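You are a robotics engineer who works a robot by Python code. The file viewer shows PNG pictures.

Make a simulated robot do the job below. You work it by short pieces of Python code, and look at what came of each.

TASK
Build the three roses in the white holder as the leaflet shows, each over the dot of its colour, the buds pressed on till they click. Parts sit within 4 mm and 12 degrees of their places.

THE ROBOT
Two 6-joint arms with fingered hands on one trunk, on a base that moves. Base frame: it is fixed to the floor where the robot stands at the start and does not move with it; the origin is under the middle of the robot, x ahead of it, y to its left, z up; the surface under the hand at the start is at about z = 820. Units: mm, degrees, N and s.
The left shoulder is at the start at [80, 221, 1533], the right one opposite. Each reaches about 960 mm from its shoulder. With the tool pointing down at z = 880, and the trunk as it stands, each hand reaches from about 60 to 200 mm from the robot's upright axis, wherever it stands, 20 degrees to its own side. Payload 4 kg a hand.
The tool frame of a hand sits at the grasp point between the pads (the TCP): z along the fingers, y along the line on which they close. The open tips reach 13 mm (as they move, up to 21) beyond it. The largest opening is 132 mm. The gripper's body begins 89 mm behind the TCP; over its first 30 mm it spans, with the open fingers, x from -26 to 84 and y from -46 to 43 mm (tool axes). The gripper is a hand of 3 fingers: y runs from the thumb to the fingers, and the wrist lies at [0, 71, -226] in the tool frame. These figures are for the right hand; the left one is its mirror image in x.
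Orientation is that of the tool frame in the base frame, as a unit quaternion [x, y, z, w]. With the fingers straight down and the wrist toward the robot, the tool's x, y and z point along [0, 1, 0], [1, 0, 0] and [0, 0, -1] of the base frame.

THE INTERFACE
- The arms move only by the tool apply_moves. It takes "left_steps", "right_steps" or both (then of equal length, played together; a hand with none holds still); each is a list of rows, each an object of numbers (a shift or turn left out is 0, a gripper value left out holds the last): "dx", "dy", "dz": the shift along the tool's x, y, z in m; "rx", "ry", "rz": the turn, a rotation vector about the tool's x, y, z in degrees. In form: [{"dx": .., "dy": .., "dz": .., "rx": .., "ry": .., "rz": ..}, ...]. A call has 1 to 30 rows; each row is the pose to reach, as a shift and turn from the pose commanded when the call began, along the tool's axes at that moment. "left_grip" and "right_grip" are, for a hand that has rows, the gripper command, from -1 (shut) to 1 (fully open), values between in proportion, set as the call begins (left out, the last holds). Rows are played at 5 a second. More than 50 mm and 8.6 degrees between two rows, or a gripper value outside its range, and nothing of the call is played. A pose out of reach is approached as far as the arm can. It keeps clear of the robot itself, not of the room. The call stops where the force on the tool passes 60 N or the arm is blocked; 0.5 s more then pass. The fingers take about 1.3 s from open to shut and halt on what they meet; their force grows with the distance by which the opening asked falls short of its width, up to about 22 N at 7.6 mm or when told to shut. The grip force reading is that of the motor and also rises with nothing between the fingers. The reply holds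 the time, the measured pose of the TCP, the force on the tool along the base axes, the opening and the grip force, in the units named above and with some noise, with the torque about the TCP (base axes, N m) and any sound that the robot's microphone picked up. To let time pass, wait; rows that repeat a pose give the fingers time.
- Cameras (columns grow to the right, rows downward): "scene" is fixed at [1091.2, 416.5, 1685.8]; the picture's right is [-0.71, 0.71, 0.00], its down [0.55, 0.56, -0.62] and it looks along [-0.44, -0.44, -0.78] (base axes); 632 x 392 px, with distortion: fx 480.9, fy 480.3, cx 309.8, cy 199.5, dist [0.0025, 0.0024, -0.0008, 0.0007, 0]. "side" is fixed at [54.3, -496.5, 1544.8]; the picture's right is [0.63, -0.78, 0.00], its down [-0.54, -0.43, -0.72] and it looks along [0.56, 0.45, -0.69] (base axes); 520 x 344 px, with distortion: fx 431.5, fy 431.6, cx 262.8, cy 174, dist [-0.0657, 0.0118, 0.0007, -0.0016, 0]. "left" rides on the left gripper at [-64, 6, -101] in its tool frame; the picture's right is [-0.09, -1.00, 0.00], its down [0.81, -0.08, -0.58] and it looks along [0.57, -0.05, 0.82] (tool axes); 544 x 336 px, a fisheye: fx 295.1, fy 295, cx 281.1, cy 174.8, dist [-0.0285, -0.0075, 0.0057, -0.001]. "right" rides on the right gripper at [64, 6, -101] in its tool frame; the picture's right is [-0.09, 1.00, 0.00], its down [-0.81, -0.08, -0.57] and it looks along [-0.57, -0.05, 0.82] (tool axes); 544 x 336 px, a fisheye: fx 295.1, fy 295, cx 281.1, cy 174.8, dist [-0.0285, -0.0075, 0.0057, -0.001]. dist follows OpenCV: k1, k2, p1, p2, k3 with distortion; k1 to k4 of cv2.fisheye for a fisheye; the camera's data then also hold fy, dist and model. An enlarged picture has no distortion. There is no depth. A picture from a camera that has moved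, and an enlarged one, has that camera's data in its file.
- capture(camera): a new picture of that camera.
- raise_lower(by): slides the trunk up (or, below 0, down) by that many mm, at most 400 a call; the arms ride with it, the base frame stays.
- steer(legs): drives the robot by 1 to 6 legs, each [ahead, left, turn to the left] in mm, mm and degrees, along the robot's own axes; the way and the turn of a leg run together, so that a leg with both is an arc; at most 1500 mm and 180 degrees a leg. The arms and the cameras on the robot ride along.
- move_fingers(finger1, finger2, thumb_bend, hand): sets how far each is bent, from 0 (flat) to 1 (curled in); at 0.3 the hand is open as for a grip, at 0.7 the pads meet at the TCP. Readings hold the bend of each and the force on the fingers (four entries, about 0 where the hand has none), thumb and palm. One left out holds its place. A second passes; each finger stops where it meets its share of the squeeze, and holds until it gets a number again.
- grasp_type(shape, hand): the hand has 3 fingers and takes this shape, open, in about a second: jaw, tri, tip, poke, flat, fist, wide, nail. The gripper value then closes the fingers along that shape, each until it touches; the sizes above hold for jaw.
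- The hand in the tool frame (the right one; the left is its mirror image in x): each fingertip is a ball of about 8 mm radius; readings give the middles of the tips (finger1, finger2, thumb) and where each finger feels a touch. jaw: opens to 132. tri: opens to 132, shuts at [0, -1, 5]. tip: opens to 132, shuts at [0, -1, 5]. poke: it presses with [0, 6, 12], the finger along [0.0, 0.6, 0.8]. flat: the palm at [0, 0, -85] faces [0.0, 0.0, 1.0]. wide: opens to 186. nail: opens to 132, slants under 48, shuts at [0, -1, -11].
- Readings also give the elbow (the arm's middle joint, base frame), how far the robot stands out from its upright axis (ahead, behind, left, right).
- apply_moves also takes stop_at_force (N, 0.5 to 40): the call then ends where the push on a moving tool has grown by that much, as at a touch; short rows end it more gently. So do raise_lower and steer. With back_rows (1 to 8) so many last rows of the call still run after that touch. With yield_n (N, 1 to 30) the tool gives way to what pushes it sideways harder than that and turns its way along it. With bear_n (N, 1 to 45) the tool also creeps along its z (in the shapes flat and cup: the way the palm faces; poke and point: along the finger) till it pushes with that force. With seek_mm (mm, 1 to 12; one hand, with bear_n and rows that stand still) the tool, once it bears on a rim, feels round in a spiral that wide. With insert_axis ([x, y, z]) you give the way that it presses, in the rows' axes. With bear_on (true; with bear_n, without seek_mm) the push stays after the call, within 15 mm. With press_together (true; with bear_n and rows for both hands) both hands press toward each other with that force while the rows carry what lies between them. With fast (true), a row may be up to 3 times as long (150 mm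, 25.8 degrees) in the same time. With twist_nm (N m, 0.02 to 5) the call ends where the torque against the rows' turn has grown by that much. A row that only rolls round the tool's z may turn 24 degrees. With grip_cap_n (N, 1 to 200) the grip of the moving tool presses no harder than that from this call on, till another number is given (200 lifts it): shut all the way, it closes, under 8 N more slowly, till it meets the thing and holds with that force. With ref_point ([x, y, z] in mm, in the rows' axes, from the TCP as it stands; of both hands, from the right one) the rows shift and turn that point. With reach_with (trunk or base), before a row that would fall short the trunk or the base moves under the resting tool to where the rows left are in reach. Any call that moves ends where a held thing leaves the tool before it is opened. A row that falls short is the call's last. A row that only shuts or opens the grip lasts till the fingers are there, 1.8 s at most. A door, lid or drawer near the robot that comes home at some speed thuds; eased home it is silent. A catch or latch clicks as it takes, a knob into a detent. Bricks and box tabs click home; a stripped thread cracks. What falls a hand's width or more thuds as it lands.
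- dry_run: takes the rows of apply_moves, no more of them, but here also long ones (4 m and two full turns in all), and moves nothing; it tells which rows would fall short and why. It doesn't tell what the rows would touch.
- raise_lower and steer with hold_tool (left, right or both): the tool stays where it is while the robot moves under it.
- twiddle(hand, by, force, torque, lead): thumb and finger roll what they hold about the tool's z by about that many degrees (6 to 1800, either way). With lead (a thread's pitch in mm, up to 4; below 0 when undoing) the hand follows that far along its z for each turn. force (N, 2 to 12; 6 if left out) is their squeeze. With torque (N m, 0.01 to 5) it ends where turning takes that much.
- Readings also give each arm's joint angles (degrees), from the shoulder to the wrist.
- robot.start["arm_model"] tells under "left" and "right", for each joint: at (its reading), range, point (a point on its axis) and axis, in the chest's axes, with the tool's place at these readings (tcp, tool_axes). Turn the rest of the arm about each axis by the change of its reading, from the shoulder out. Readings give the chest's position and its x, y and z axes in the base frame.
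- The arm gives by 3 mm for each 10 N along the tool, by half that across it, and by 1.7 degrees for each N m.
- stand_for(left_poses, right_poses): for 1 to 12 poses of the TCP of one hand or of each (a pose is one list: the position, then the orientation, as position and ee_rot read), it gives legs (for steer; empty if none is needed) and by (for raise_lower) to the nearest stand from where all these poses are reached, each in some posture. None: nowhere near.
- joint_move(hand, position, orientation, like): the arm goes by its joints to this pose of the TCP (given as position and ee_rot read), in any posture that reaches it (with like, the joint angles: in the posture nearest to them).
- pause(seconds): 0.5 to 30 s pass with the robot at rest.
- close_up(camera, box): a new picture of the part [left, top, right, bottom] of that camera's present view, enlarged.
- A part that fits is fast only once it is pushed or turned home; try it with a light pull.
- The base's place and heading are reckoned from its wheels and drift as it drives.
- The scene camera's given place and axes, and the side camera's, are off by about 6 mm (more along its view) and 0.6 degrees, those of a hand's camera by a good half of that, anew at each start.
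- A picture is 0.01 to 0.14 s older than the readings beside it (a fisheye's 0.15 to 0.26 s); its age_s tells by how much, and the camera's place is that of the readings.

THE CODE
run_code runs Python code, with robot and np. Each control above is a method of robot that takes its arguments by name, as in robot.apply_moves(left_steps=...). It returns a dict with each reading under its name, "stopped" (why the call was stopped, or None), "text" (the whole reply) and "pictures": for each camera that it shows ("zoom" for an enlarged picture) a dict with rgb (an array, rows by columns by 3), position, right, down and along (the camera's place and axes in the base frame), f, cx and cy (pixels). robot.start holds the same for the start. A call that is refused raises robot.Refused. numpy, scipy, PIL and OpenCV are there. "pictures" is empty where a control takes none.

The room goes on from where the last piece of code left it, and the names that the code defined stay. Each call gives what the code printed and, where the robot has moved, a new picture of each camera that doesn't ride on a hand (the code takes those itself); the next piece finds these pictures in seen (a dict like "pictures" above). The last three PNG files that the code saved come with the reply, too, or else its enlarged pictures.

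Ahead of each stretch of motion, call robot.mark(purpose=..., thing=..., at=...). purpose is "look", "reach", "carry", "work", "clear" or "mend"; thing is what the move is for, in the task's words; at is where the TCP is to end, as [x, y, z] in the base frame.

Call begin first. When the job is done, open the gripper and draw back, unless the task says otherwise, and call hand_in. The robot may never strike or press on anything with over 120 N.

Request:
begin()

```text
The code runs in /workdir/runs/start0.
t: 0.0
left_position: [728.4, 220.9, 1002.3]
left_ee_rot: [0.685, 0.685, 0.175, 0.175]
left_force: [-0.7, -0.6, -0.7]
left_torque: [0.01, 0.0, 0.01]
left_finger_gap: 132.1
left_gripper_force: 0.0
left_shape: jaw
left_bend: [0.3, 0.3, 0.3]
left_finger forces: [0.1, 0.0, 0.1, 0.1, 0.0, 0.0]
left_fingertips: [[-12.8, 74.1, 4.6], [11.9, 74.2, 4.2], [0.1, -74.5, 4.3]]
left_joint angles: [0.0, 36.6, 0.0, 56.7, 0.0, -104.6, 0.0]
left_elbow: [333.1, 221.3, 1257.7]
right_position: [652.5, -271.5, 985.5]
right_ee_rot: [0.707, 0.707, 0.0, -0.001]
right_force: [0.2, -0.2, 0.7]
right_torque: [0.0, 0.01, 0.03]
right_finger_gap: 131.9
right_gripper_force: 0.0
right_shape: jaw
right_bend: [0.3, 0.3, 0.3]
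right_finger forces: [0.1, 0.0, 0.0, 0.1, 0.1, 0.0]
right_fingertips: [[10.9, 74.3, 5.1], [-12.2, 73.2, 4.8], [0.1, -75.1, 3.9]]
right_joint angles: [4.5, 52.0, 0.0, 24.2, -3.2, -115.9, -4.9]
right_elbow: [398.5, -248.2, 1330.6]
trunk travel left (down, up): [-786.0, 54.0]
robot x, y, heading: [-0.3, -0.3, -0.1]
stands out: [807.0, 290.0, 292.0, 313.0]
chest position: [6.0, 0.9, 1532.9]
chest axes: [[1.0, 0.0, -0.0038], [0.0, 1.0, 0.0001], [0.0038, -0.0001, 1.0]]
at 0 s; pictures: scene, side
```

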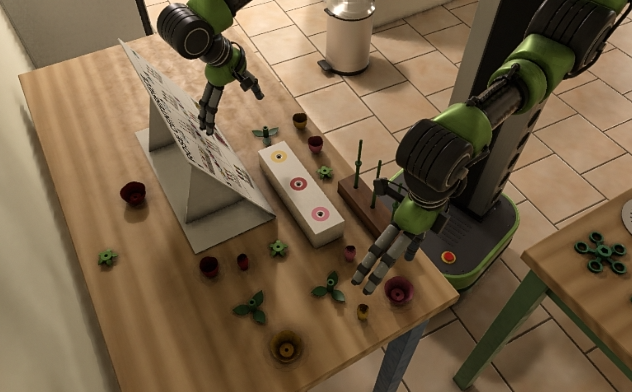

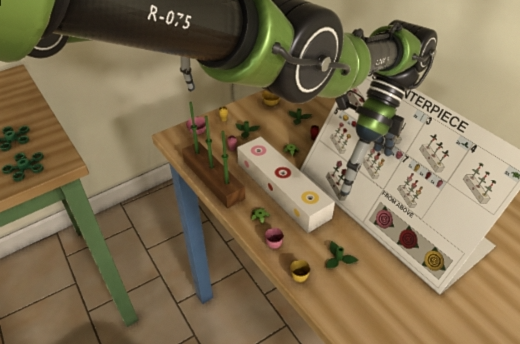

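```python
import numpy as np, cv2
from PIL import Image
print(robot.start.keys())
print(robot.start['arm_model'])
def save(p,name,s=1):
    im=Image.fromarray(p['rgb'] if isinstance(p,dict) else p)
    if s!=1: im=im.resize((int(im.width*s),int(im.height*s)),Image.LANCZOS)
    im.save(name)
r=robot.close_up(camera='side',box=[300,70,520,300])
print(r['text'])
z=r['pictures']['zoom']; print({k:v for k,v in z.items() if k!='rgb'}, z['rgb'].shape)
save(z,'a.png')
r=robot.capture(camera='right'); save(r['pictures']['right'],'b.png',2)
print({k:v for k,v in r['pictures']['right'].items() if k!='rgb'})
r=robot.capture(camera='left'); save(r['pictures']['left'],'c.png',2)
```

```text
dict_keys(['stopped', 'text', 't', 'left_position', 'left_ee_rot', 'left_force', 'left_torque', 'left_finger_gap', 'left_gripper_force', 'left_shape', 'left_bend', 'left_finger forces', 'left_fingertips', 'left_joint angles', 'left_elbow', 'right_position', 'right_ee_rot', 'right_force', 'right_torque', 'right_finger_gap', 'right_gripper_force', 'right_shape', 'right_bend', 'right_finger forces', 'right_fingertips', 'right_joint angles', 'right_elbow', 'trunk travel left (down, up)', 'robot x, y, heading', 'stands out', 'chest position', 'chest axes', 'pictures', 'arm_model'])
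{'left': {'at': [0.0, 36.63, 0.0, 56.72, -0.01, -104.55, -0.03], 'range': [[-107.0, 107.0], [-66.0, 124.0], [0.0, 0.0], [2.0, 147.0], [-164.0, 164.0], [-115.0, 115.0], [-172.0, 172.0]], 'point': [[73.7, 221.1, 104.0], [74.1, 221.1, 0.4], [141.6, 221.0, -89.6], [329.4, 221.0, -276.9], [441.0, 221.0, -307.9], [673.1, 221.0, -293.4], [659.8, 221.0, -362.1]], 'axis': [[-0.0038, 0.0001, 1.0], [-0.0001, -1.0, 0.0001], [0.0, 0.0, 0.0], [-0.0001, -1.0, 0.0001], [-0.998, 0.0, -0.0624], [0.0, -1.0, 0.0], [0.1904, 0.0, 0.9817]], 'slides': [False, False, False, False, False, False, False], 'tcp': [720.7, 220.9, -525.0], 'tool_axes': [[0.0006, 1.0, -0.0001], [0.8744, -0.0005, 0.4852], [0.4852, -0.0004, -0.8744]]}, 'right': {'at': [4.51, 51.96, 0.0, 24.23, -3.21, -115.94, -4.87], 'range': [[-107.0, 107.0], [-66.0, 124.0], [0.0, 0.0], [2.0, 147.0], [-164.0, 164.0], [-115.0, 115.0], [-172.0, 172.0]], 'point': [[73.7, -220.6, 104.1], [74.1, -220.6, 0.5], [162.7, -227.6, -68.5], [392.6, -245.7, -199.5], [489.8, -253.3, -262.1], [715.1, -271.1, -316.8], [670.4, -271.1, -370.7]], 'axis': [[0.0038, -0.0001, -1.0], [-0.0786, -0.9969, -0.0002], [0.0, 0.0, 0.0], [-0.0786, -0.9969, -0.0002], [0.969, -0.0764, -0.235], [-0.0654, -0.9964, 0.0543], [-0.6381, -0.0001, -0.7699]], 'slides': [False, False, False, False, False, False, False], 'tcp': [645.8, -271.1, -542.8], 'tool_axes': [[0.0, 1.0, -0.0002], [1.0, 0.0, 0.0061], [0.0061, -0.0002, -1.0]]}}
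1.46 times; it has an f, cx and cy of its own
{'position': array([  54.3, -496.5, 1544.8]), 'right': array([ 0.6268, -0.7792,  0.    ]), 'down': array([-0.5377, -0.4326, -0.7237]), 'along': array([ 0.5639,  0.4536, -0.6901]), 'f': 631.5, 'cx': 123.4, 'cy': 156.8, 'age_s': 0.098} (347, 520, 3)
{'position': array([ 660.5, -207.1, 1085.7]), 'right': array([ 0.9959, -0.091 , -0.0011]), 'down': array([-0.0738, -0.8145,  0.5753]), 'along': array([-0.0533, -0.5729, -0.8179]), 'f': 295.1, 'cx': 281.1, 'cy': 174.8, 'fy': 295.0, 'dist': array([-0.0285, -0.0075,  0.0057, -0.001 ]), 'model': 'fisheye', 'age_s': 0.233}
at 0 s; pictures: a.png, b.png, c.png
```

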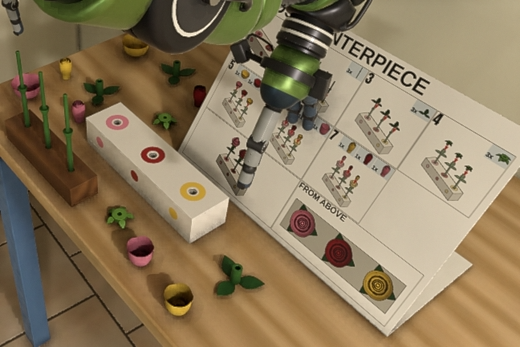

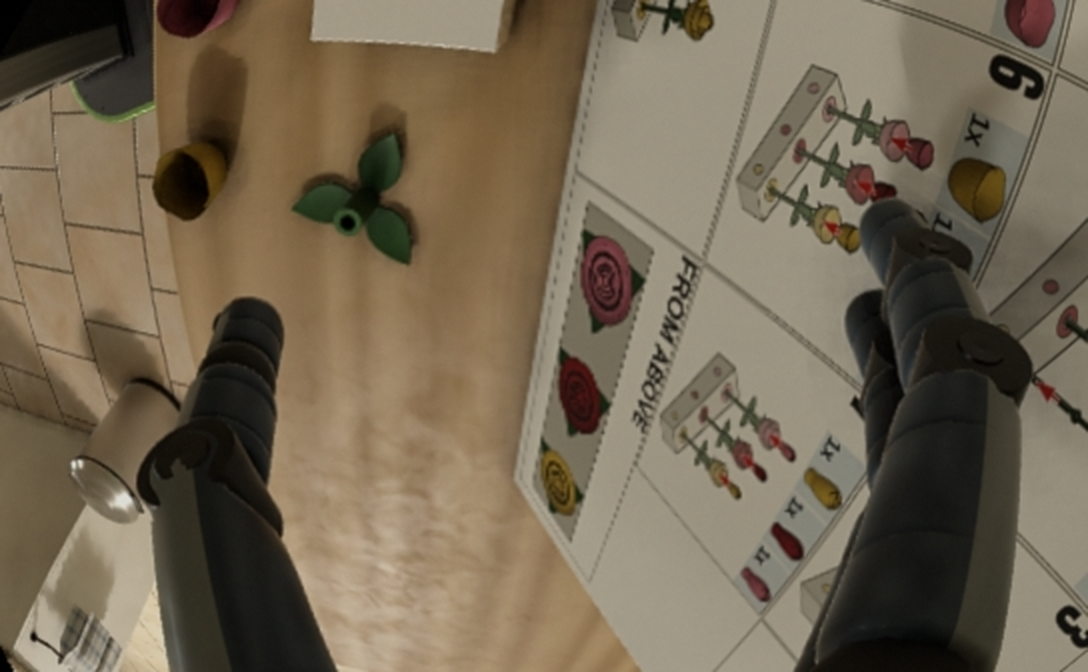

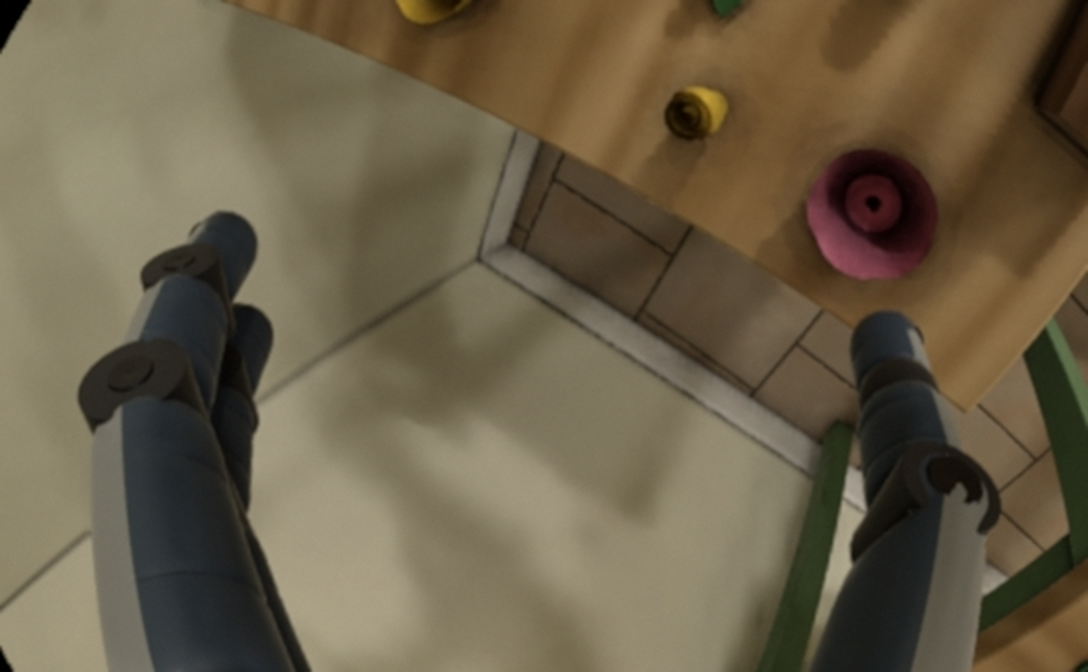

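```python
def cu(cam,box,name,s=2):
    r=robot.close_up(camera=cam,box=box); z=r['pictures']['zoom']; save(z,name,s); print(r['text'],z['rgb'].shape); return z
z1=cu('side',[315,85,415,160],'a.png')
z2=cu('side',[400,110,520,210],'b.png')
z3=cu('side',[315,140,425,225],'c.png')
```

```text
4.56 times; it has an f, cx and cy of its own (347, 520, 3)
3.38 times; it has an f, cx and cy of its own (347, 520, 3)
4.03 times; it has an f, cx and cy of its own (347, 520, 3)
at 0 s; pictures: a.png, b.png, c.png
```

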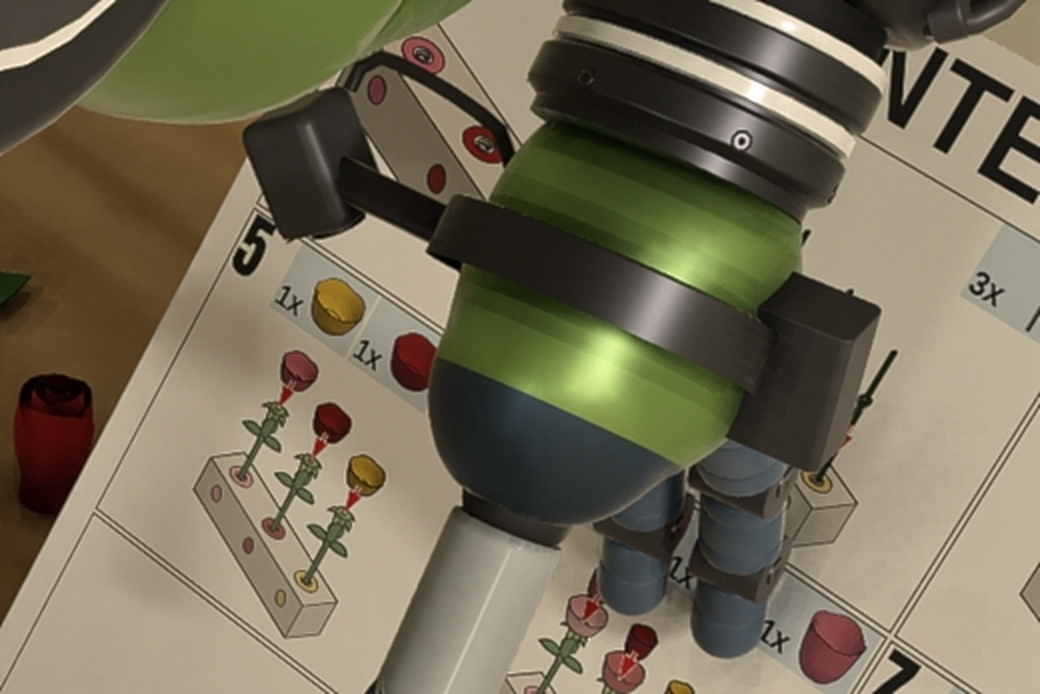

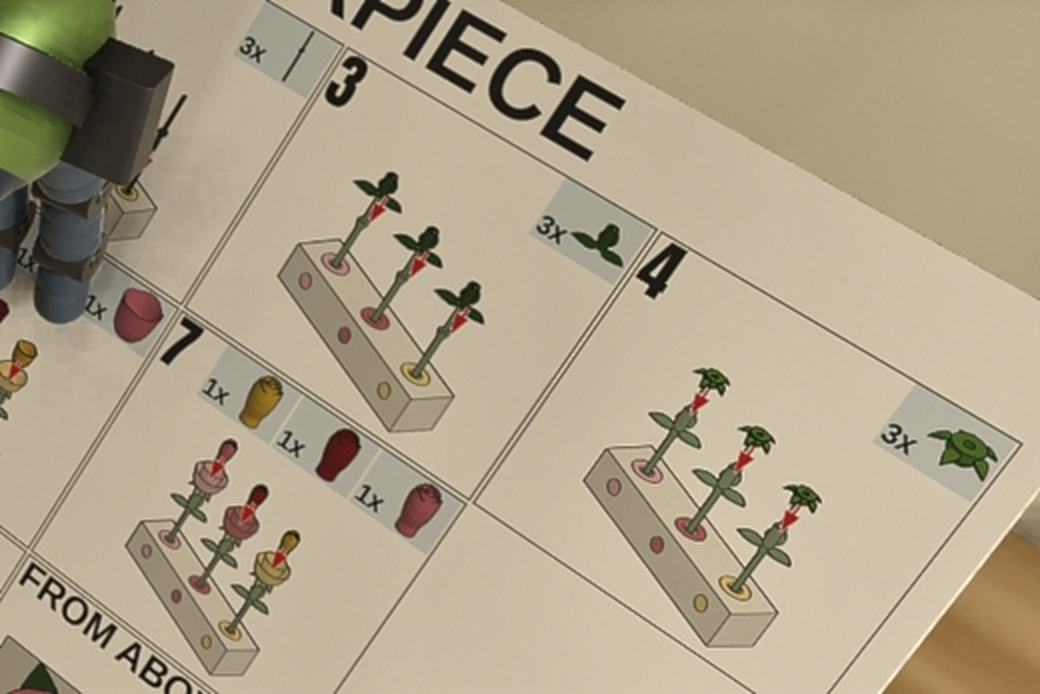

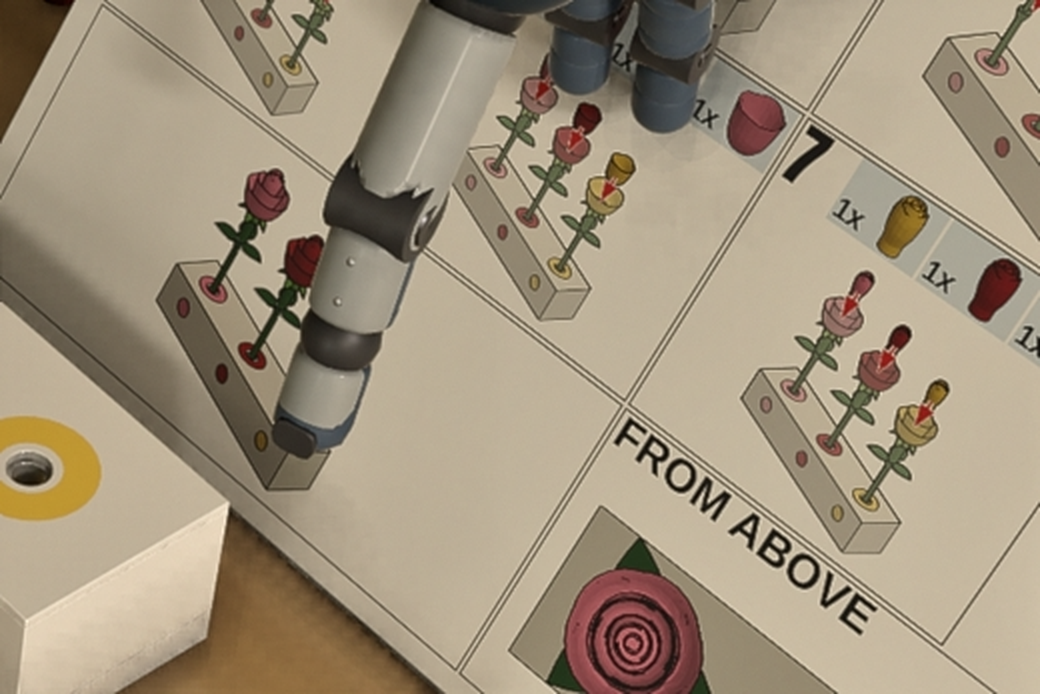

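```python
z1=cu('side',[360,190,460,290],'a.png')
z2=cu('side',[165,85,275,215],'b.png')
z3=cu('side',[235,185,365,290],'c.png')
```

```text
3.40 times; it has an f, cx and cy of its own (347, 520, 3)
2.66 times; it has an f, cx and cy of its own (347, 520, 3)
3.27 times; it has an f, cx and cy of its own (347, 520, 3)
at 0 s; pictures: a.png, b.png, c.png
```

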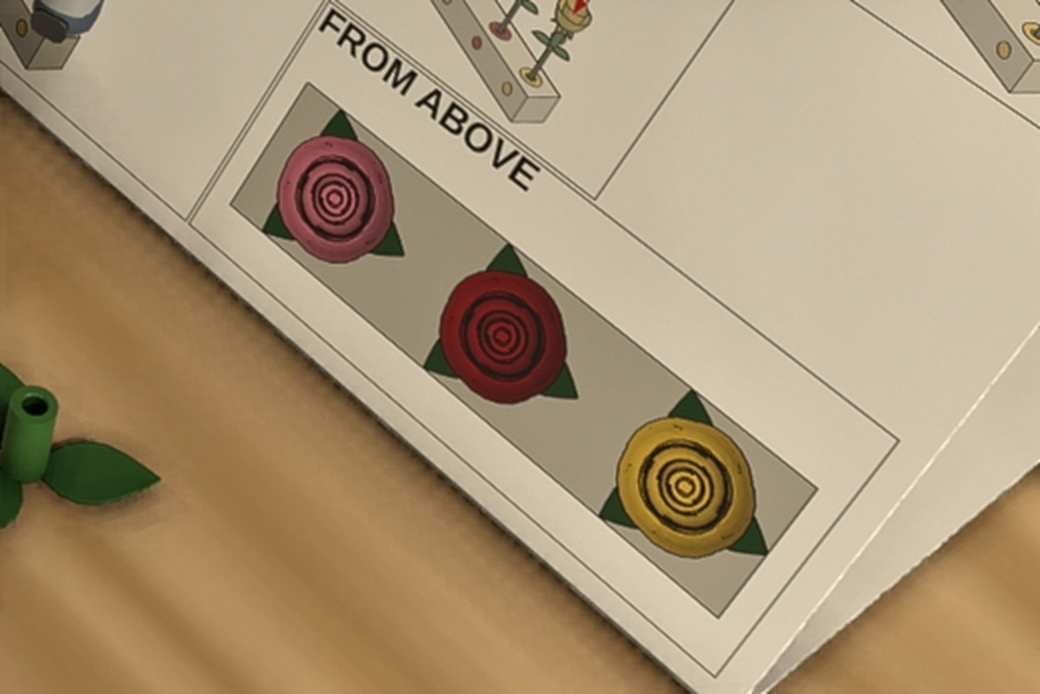

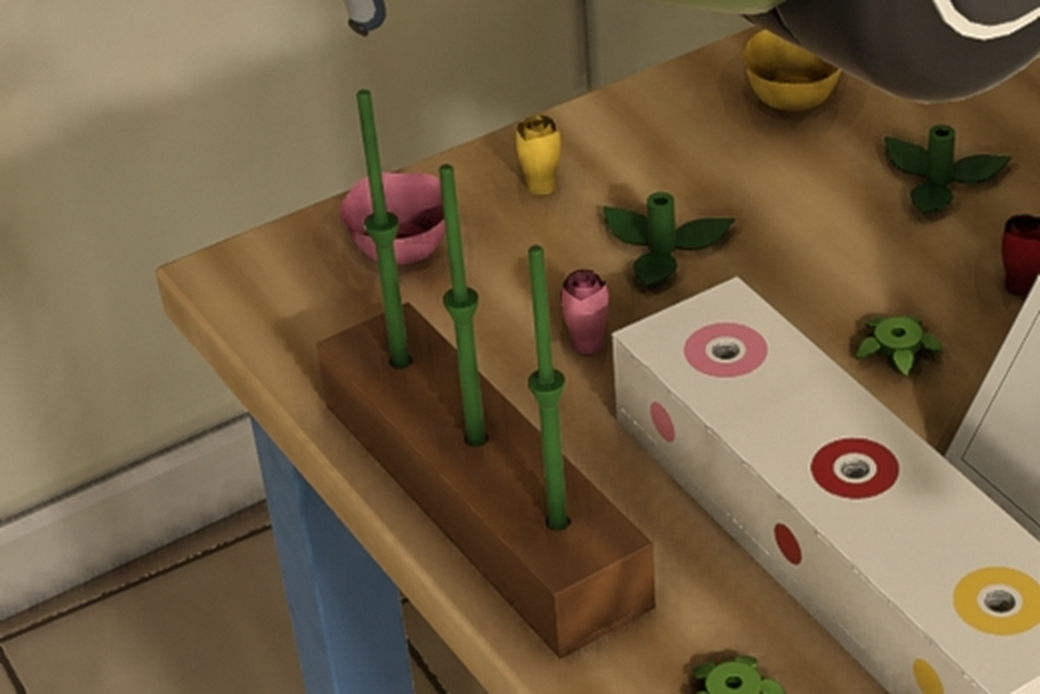

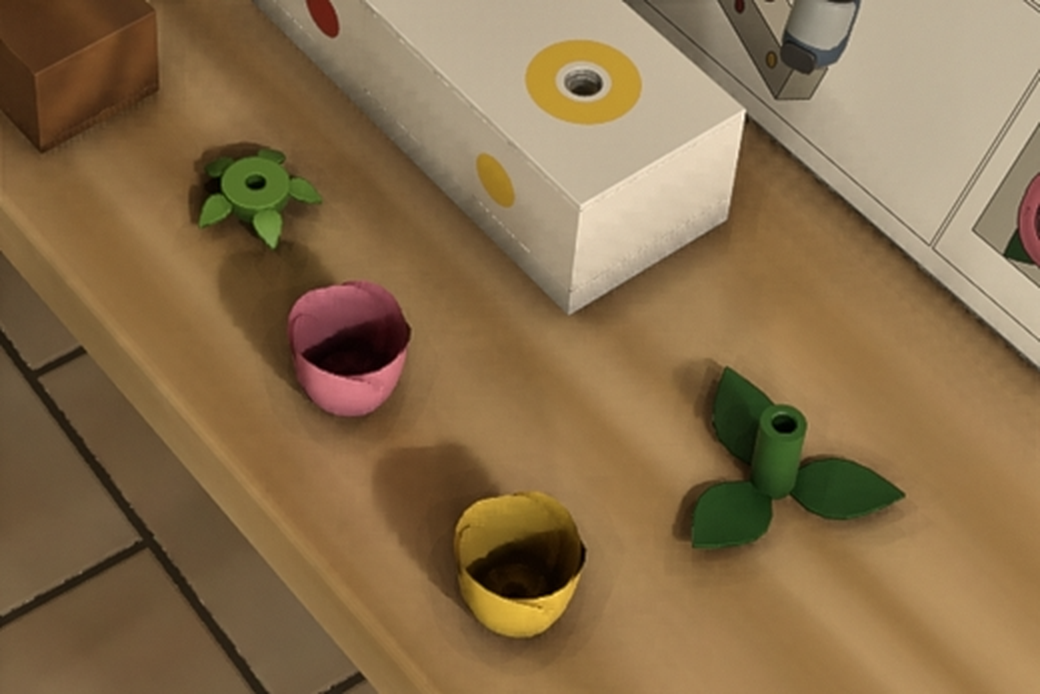

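```python
z1=cu('scene',[235,100,395,220],'a.png')
z2=cu('scene',[290,210,440,335],'b.png')
z3=cu('scene',[180,230,330,375],'c.png')
```

```text
3.24 times; it has an f, cx and cy of its own (389, 632, 3)
3.11 times; it has an f, cx and cy of its own (389, 632, 3)
2.68 times; it has an f, cx and cy of its own (389, 632, 3)
at 0 s; pictures: a.png, b.png, c.png
```

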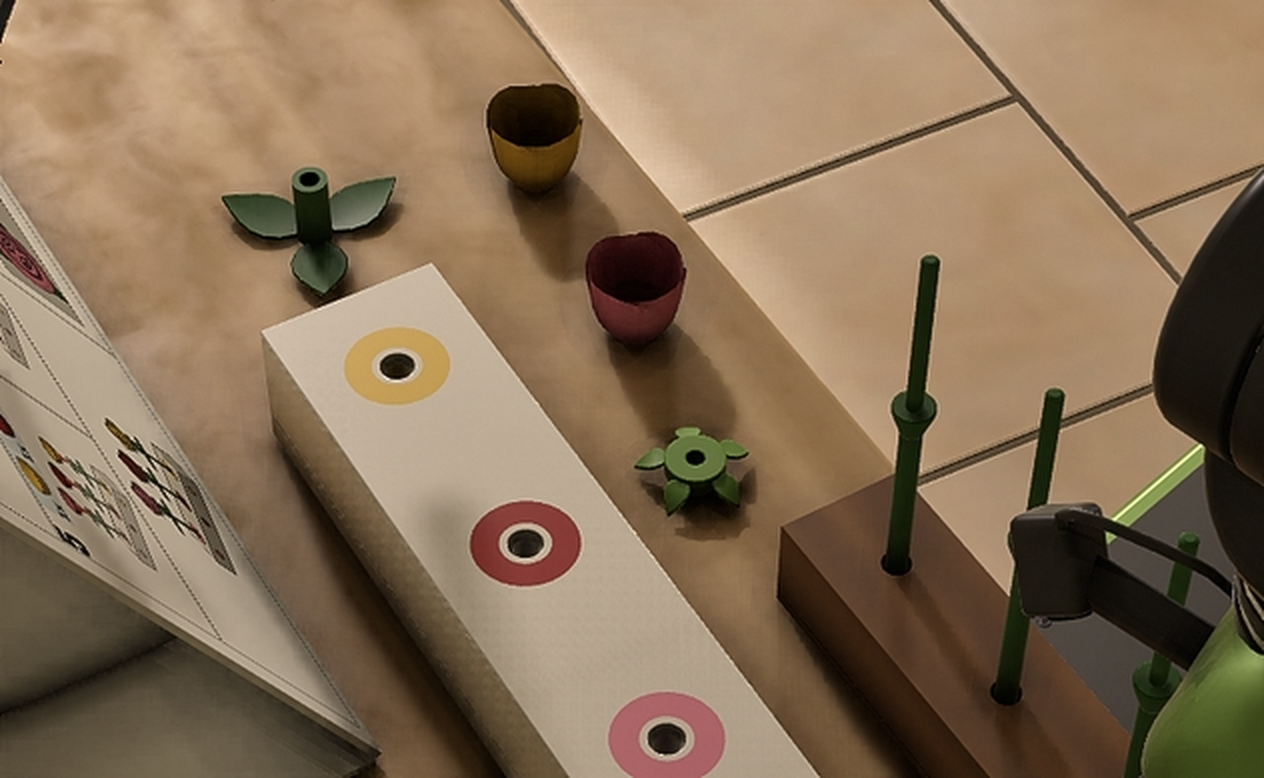

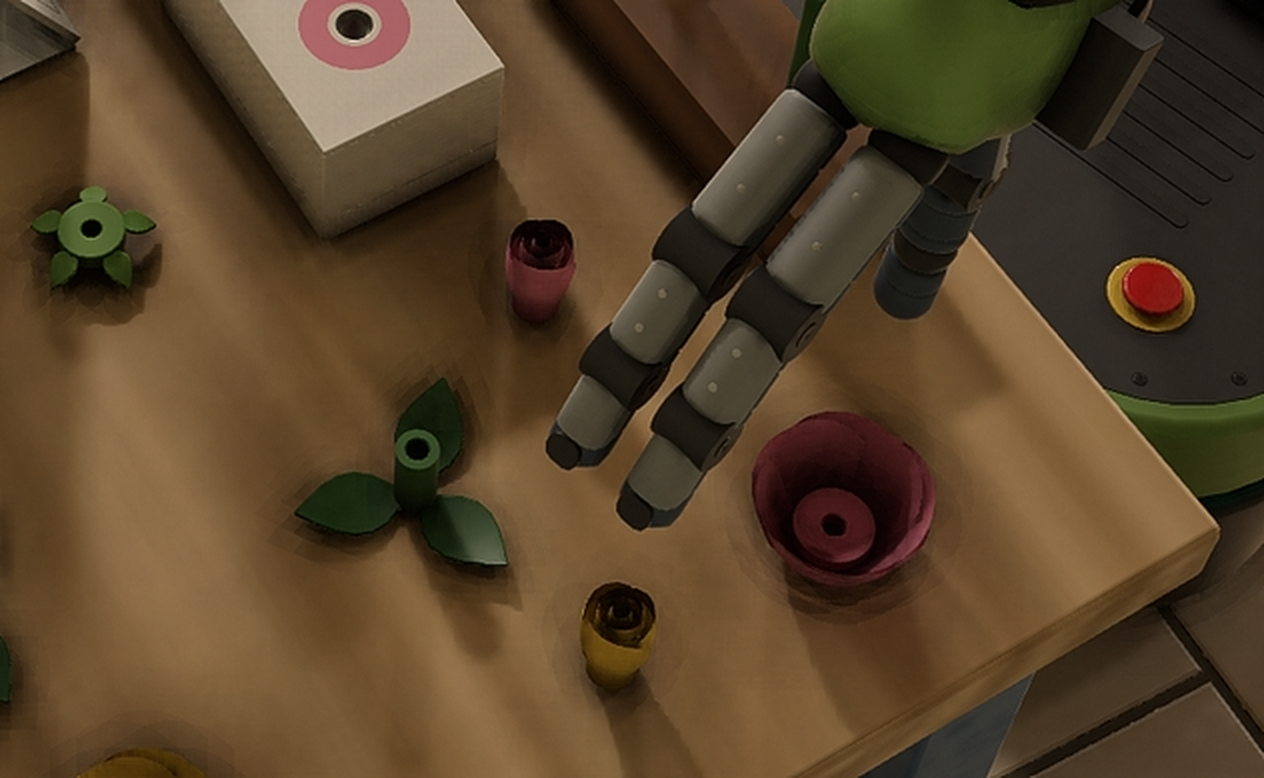

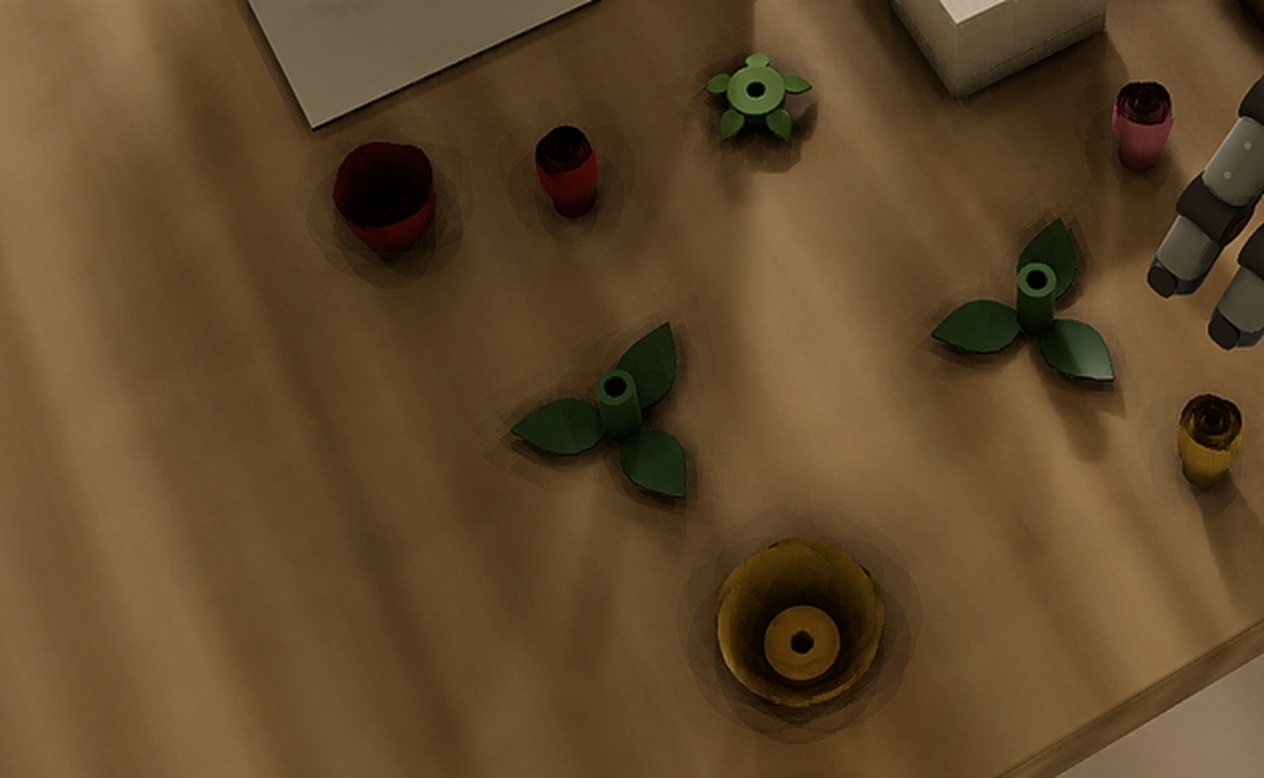

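```python
z1=cu('scene',[80,165,230,285],'a.png')
z2=cu('scene',[100,30,300,260],'b.png')
S0=robot.start['pictures']
for k,p in S0.items(): print(k,{a:b for a,b in p.items() if a!='rgb'})
save(S0['scene'],'c.png',2)
```

```text
3.24 times; it has an f, cx and cy of its own (389, 632, 3)
1.69 times; it has an f, cx and cy of its own (389, 632, 3)
scene {'position': array([1091.2,  416.5, 1685.8]), 'right': array([-0.7081,  0.7061,  0.    ]), 'down': array([ 0.5542,  0.5557, -0.6197]), 'along': array([-0.4376, -0.4388, -0.7848]), 'f': 480.9, 'cx': 309.8, 'cy': 199.5, 'fy': 480.3, 'dist': array([ 0.0025,  0.0024, -0.0008,  0.0007,  0.    ]), 'model': 'radial', 'age_s': 0.086}
right {'position': array([ 660.5, -207.1, 1085.7]), 'right': array([ 0.9959, -0.091 , -0.0011]), 'down': array([-0.0738, -0.8145,  0.5753]), 'along': array([-0.0533, -0.5729, -0.8179]), 'f': 295.1, 'cx': 281.1, 'cy': 174.8, 'fy': 295.0, 'dist': array([-0.0285, -0.0075,  0.0057, -0.001 ]), 'model': 'fisheye', 'age_s': 0.233}
left {'position': array([ 686.4,  156.1, 1095. ]), 'right': array([-0.8741, -0.0919, -0.477 ]), 'down': array([-0.3414,  0.8147,  0.4688]), 'along': array([ 0.3455,  0.5726, -0.7435]), 'f': 295.1, 'cx': 281.1, 'cy': 174.8, 'fy': 295.0, 'dist': array([-0.0285, -0.0075,  0.0057, -0.001 ]), 'model': 'fisheye', 'age_s': 0.247}
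side {'position': array([  54.3, -496.5, 1544.8]), 'right': array([ 0.6268, -0.7792,  0.    ]), 'down': array([-0.5377, -0.4326, -0.7237]), 'along': array([ 0.5639,  0.4536, -0.6901]), 'f': 431.5, 'cx': 262.8, 'cy': 174.0, 'fy': 431.6, 'dist': array([-0.0657,  0.0118,  0.0007, -0.0016,  0.    ]), 'model': 'radial', 'age_s': 0.098}
at 0 s; pictures: a.png, b.png, c.png
```

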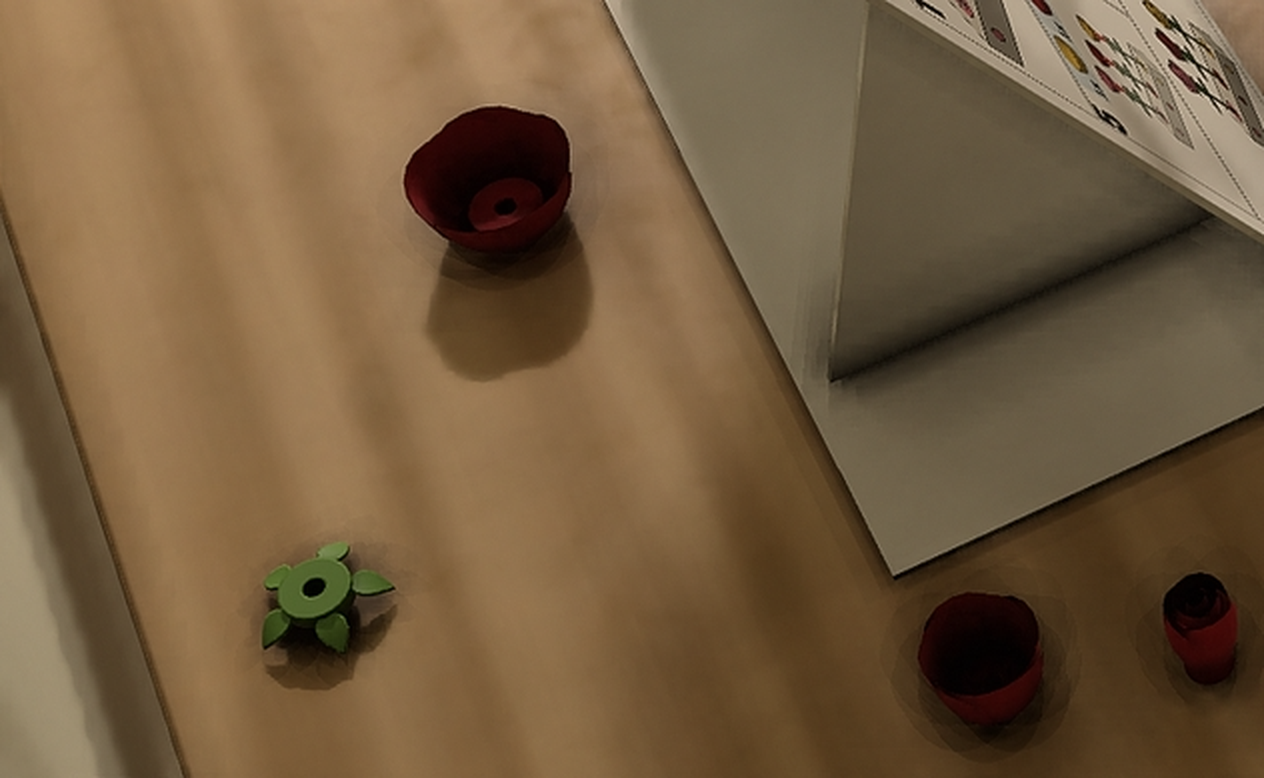

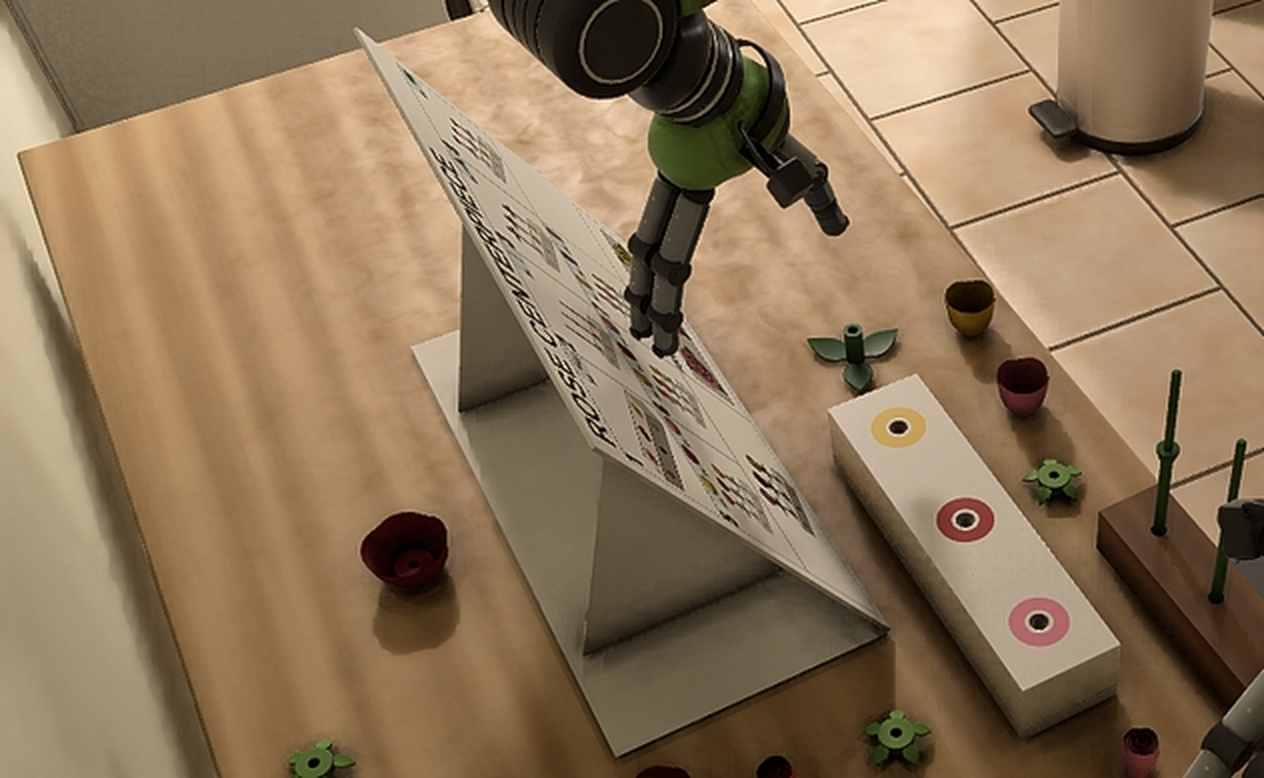

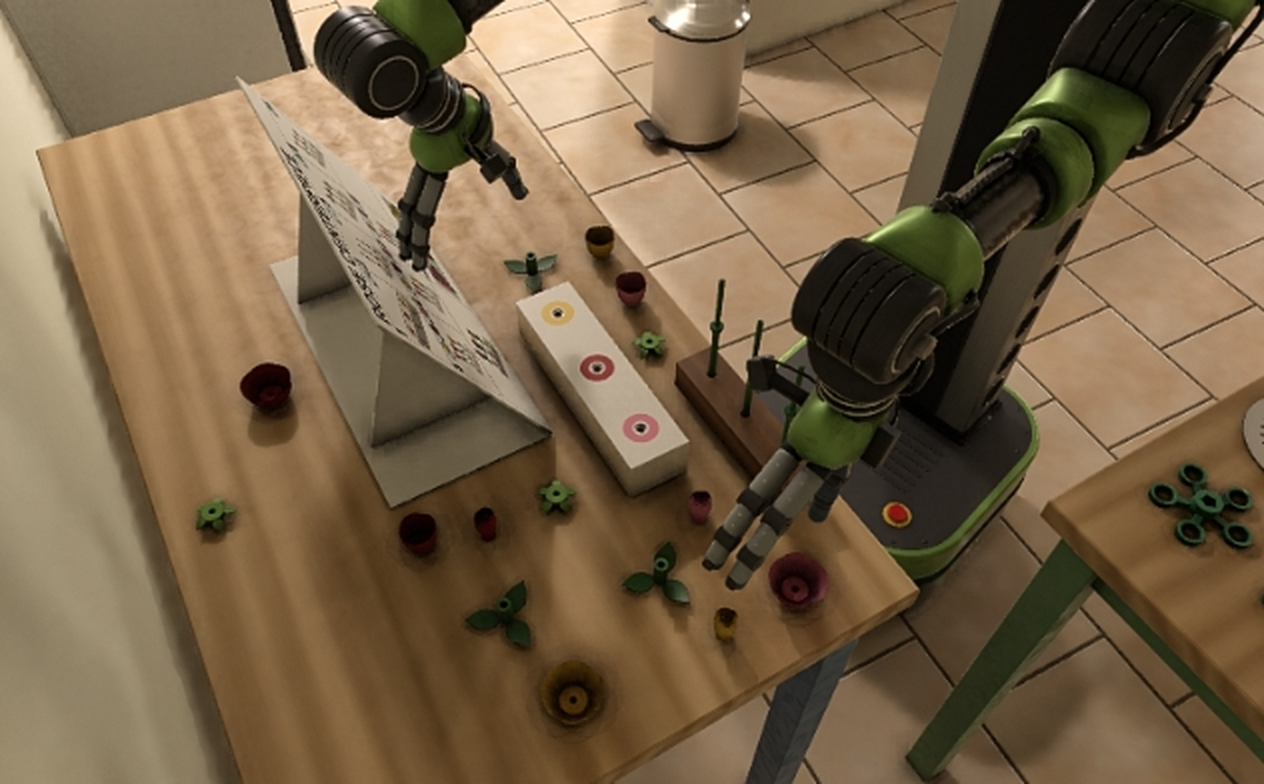

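```python
from scipy.spatial.transform import Rotation as Rot
from scipy.optimize import least_squares
np.set_printoptions(precision=2,suppress=True,linewidth=160)
def camR(p):
    M=np.array([p['right'],p['down'],p['along']]).T
    U,_,Vt=np.linalg.svd(M); return U@Vt
def Kof(p): return np.array([[p['f'],0,p['cx']],[0,p.get('fy',p['f']),p['cy']],[0,0,1.]])
def nrm(p,u,v):
    pt=np.array([[[u,v]]],float)
    if 'dist' not in p: return np.array([(u-p['cx'])/p['f'],(v-p['cy'])/p['f'],1])
    if p['model']=='fisheye': q=cv2.fisheye.undistortPoints(pt,Kof(p),np.array(p['dist'],float))
    else: q=cv2.undistortPoints(pt,Kof(p),np.array(p['dist'],float))
    return np.array([q[0,0,0],q[0,0,1],1])
def ray(p,u,v):
    d=camR(p)@nrm(p,u,v); return np.array(p['position'],float),d/np.linalg.norm(d)
def proj(p,X):
    X=np.atleast_2d(np.array(X,float)); c=(X-p['position'])@camR(p)
    if 'dist' not in p: o=c[:,:2]/c[:,2:]*p['f']+[p['cx'],p['cy']]
    elif p['model']=='fisheye': o=cv2.fisheye.projectPoints(c[None],np.zeros(3),np.zeros(3),Kof(p),np.array(p['dist'],float))[0][0]
    else: o=cv2.projectPoints(c,np.zeros(3),np.zeros(3),Kof(p),np.array(p['dist'],float))[0][:,0]
    return o[0] if len(o)==1 else o
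def onz(p,u,v,z):
    o,d=ray(p,u,v); return o+d*(z-o[2])/d[2]
def tri(rays):
    A=np.zeros((3,3));b=np.zeros(3)
    for o,d in rays:
        M=np.eye(3)-np.outer(d,d);A+=M;b+=M@o
    X=np.linalg.solve(A,b)
    return X,[round(float(np.linalg.norm(np.cross(X-o,d))),2) for o,d in rays]
sc,sd=S0['scene'],S0['side']
pairs={'hy':((279,156.5),(310,198)),'hr':((298.5,183.5),(283,172)),'hp':((320.5,214),(258.5,150.5)),
's1':((361,140),(223,131)),'leafA':((265.5,127.5),(333.5,245)),'calA':((325,171),(259.5,213))}
for k,(a,b) in pairs.items(): print(k,*tri([ray(sc,*a),ray(sd,*b)]))
for k,a in dict(leafB=(331,289),leafC=(254,308),calB=(278,249),calC=(107,259),outP=(398,296),outY=(287,350),outR=(135,199),inR=(210,272),inP=(315,151),inY=(300,127),budP=(349,259),budY=(362,318),budR=(243,268),
   c1=(459,296),c2=(19,76),lf1=(275,217),lf2=(196,253),lf3=(135,133)).items(): print(k,onz(sc,*a,820))
```

```text
hy [ 602.87 -179.07  876.46] [3.7, 3.7]
hr [629.35 -87.24 878.64] [3.87, 3.87]
hp [654.16   4.3  876.76] [4.01, 4.01]
s1 [ 537.78    0.19 1008.53] [3.84, 3.84]
leafA [ 545.94 -282.92  859.02] [2.29, 2.29]
calA [532.24 -98.17 833.87] [3.63, 3.63]
leafB [739.72 124.05 820.  ]
leafC [875.79  46.55 820.  ]
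calB [750.86 -20.35 820.  ]
calC [1020.79 -254.48  820.  ]
outP [657.   228.28 820.  ]
outY [887.63 152.88 820.  ]
outR [ 891.78 -351.99  820.  ]
inR [887.32 -77.78 820.  ]
inP [ 490.41 -167.63  820.  ]
inY [ 456.51 -256.11  820.  ]
budP [662.48 102.57 820.  ]
budY [742.53 208.72 820.  ]
budR [833.31 -37.24 820.  ]
c1 [571.58 313.43 820.  ]
c2 [ 881.17 -978.09  820.  ]
lf1 [698.57 -87.14 820.  ]
lf2 [ 880.14 -135.12  820.  ]
lf3 [ 773.13 -540.05  820.  ]
at 0 s; pictures: none, as the robot has not moved
```

```python
AM=robot.start['arm_model']
def fk_chest(side,q,pts=False):
    m=AM[side]; T=np.eye(4); P=[]
    for i in range(7):
        p=np.array(m['point'][i]); P.append(T[:3,:3]@p+T[:3,3])
        a=np.array(m['axis'][i]); n=np.linalg.norm(a)
        if n<.5: continue
        R=Rot.from_rotvec(a/n*np.radians(q[i]-m['at'][i])).as_matrix()
        A=np.eye(4);A[:3,:3]=R;A[:3,3]=p-R@p; T=T@A
    R0=np.array(m['tool_axes']).T
    pos=T[:3,:3]@np.array(m['tcp'])+T[:3,3]; R=T[:3,:3]@R0
    return (pos,R,np.array(P)) if pts else (pos,R)
def tile(ims,cols):
    h=max(i.shape[0] for i in ims);w=max(i.shape[1] for i in ims)
    rows=(len(ims)+cols-1)//cols;o=np.zeros((rows*h,cols*w,3),np.uint8)
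    for k,i in enumerate(ims): o[(k//cols)*h:(k//cols)*h+i.shape[0],(k%cols)*w:(k%cols)*w+i.shape[1]]=i
    return o
SZ={'scene':(632,392),'side':(520,344),'left':(544,336),'right':(544,336)}
def zoom_px(cam,u,v,mag=6):
    W,H=SZ[cam];w,h=W/mag/2,H/mag/2
    u=min(max(u,w),W-w);v=min(max(v,h),H-h)
    r=robot.close_up(camera=cam,box=[int(round(u-w)),int(round(v-h)),int(round(u+w)),int(round(v+h))])
    z=r['pictures']['zoom'];z['cam']=cam;return z
za=zoom_px('scene',300,185,5); zb=zoom_px('scene',372,165,6); zc=zoom_px('side',212,140,4)
for z in (za,zb,zc): print({k:v for k,v in z.items() if k!='rgb'},z['rgb'].shape)
save(za,'a.png',2);save(zb,'b.png',2);save(zc,'c.png',2)
```

```text
{'position': array([1091.2,  416.5, 1685.8]), 'right': array([-0.71,  0.71,  0.  ]), 'down': array([ 0.55,  0.56, -0.62]), 'along': array([-0.44, -0.44, -0.78]), 'f': 2399.1, 'cx': 364.8, 'cy': 266.9, 'age_s': 0.086, 'cam': 'scene'} (389, 632, 3)
{'position': array([1091.2,  416.5, 1685.8]), 'right': array([-0.71,  0.71,  0.  ]), 'down': array([ 0.55,  0.56, -0.62]), 'along': array([-0.44, -0.44, -0.78]), 'f': 2835.9, 'cx': -50.7, 'cy': 398.1, 'age_s': 0.086, 'cam': 'scene'} (389, 632, 3)
{'position': array([  54.3, -496.5, 1544.8]), 'right': array([ 0.63, -0.78,  0.  ]), 'down': array([-0.54, -0.43, -0.72]), 'along': array([ 0.56,  0.45, -0.69]), 'f': 1716.9, 'cx': 463.0, 'cy': 309.5, 'age_s': 0.098, 'cam': 'side'} (347, 520, 3)
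at 0 s; pictures: a.png, b.png, c.png
```

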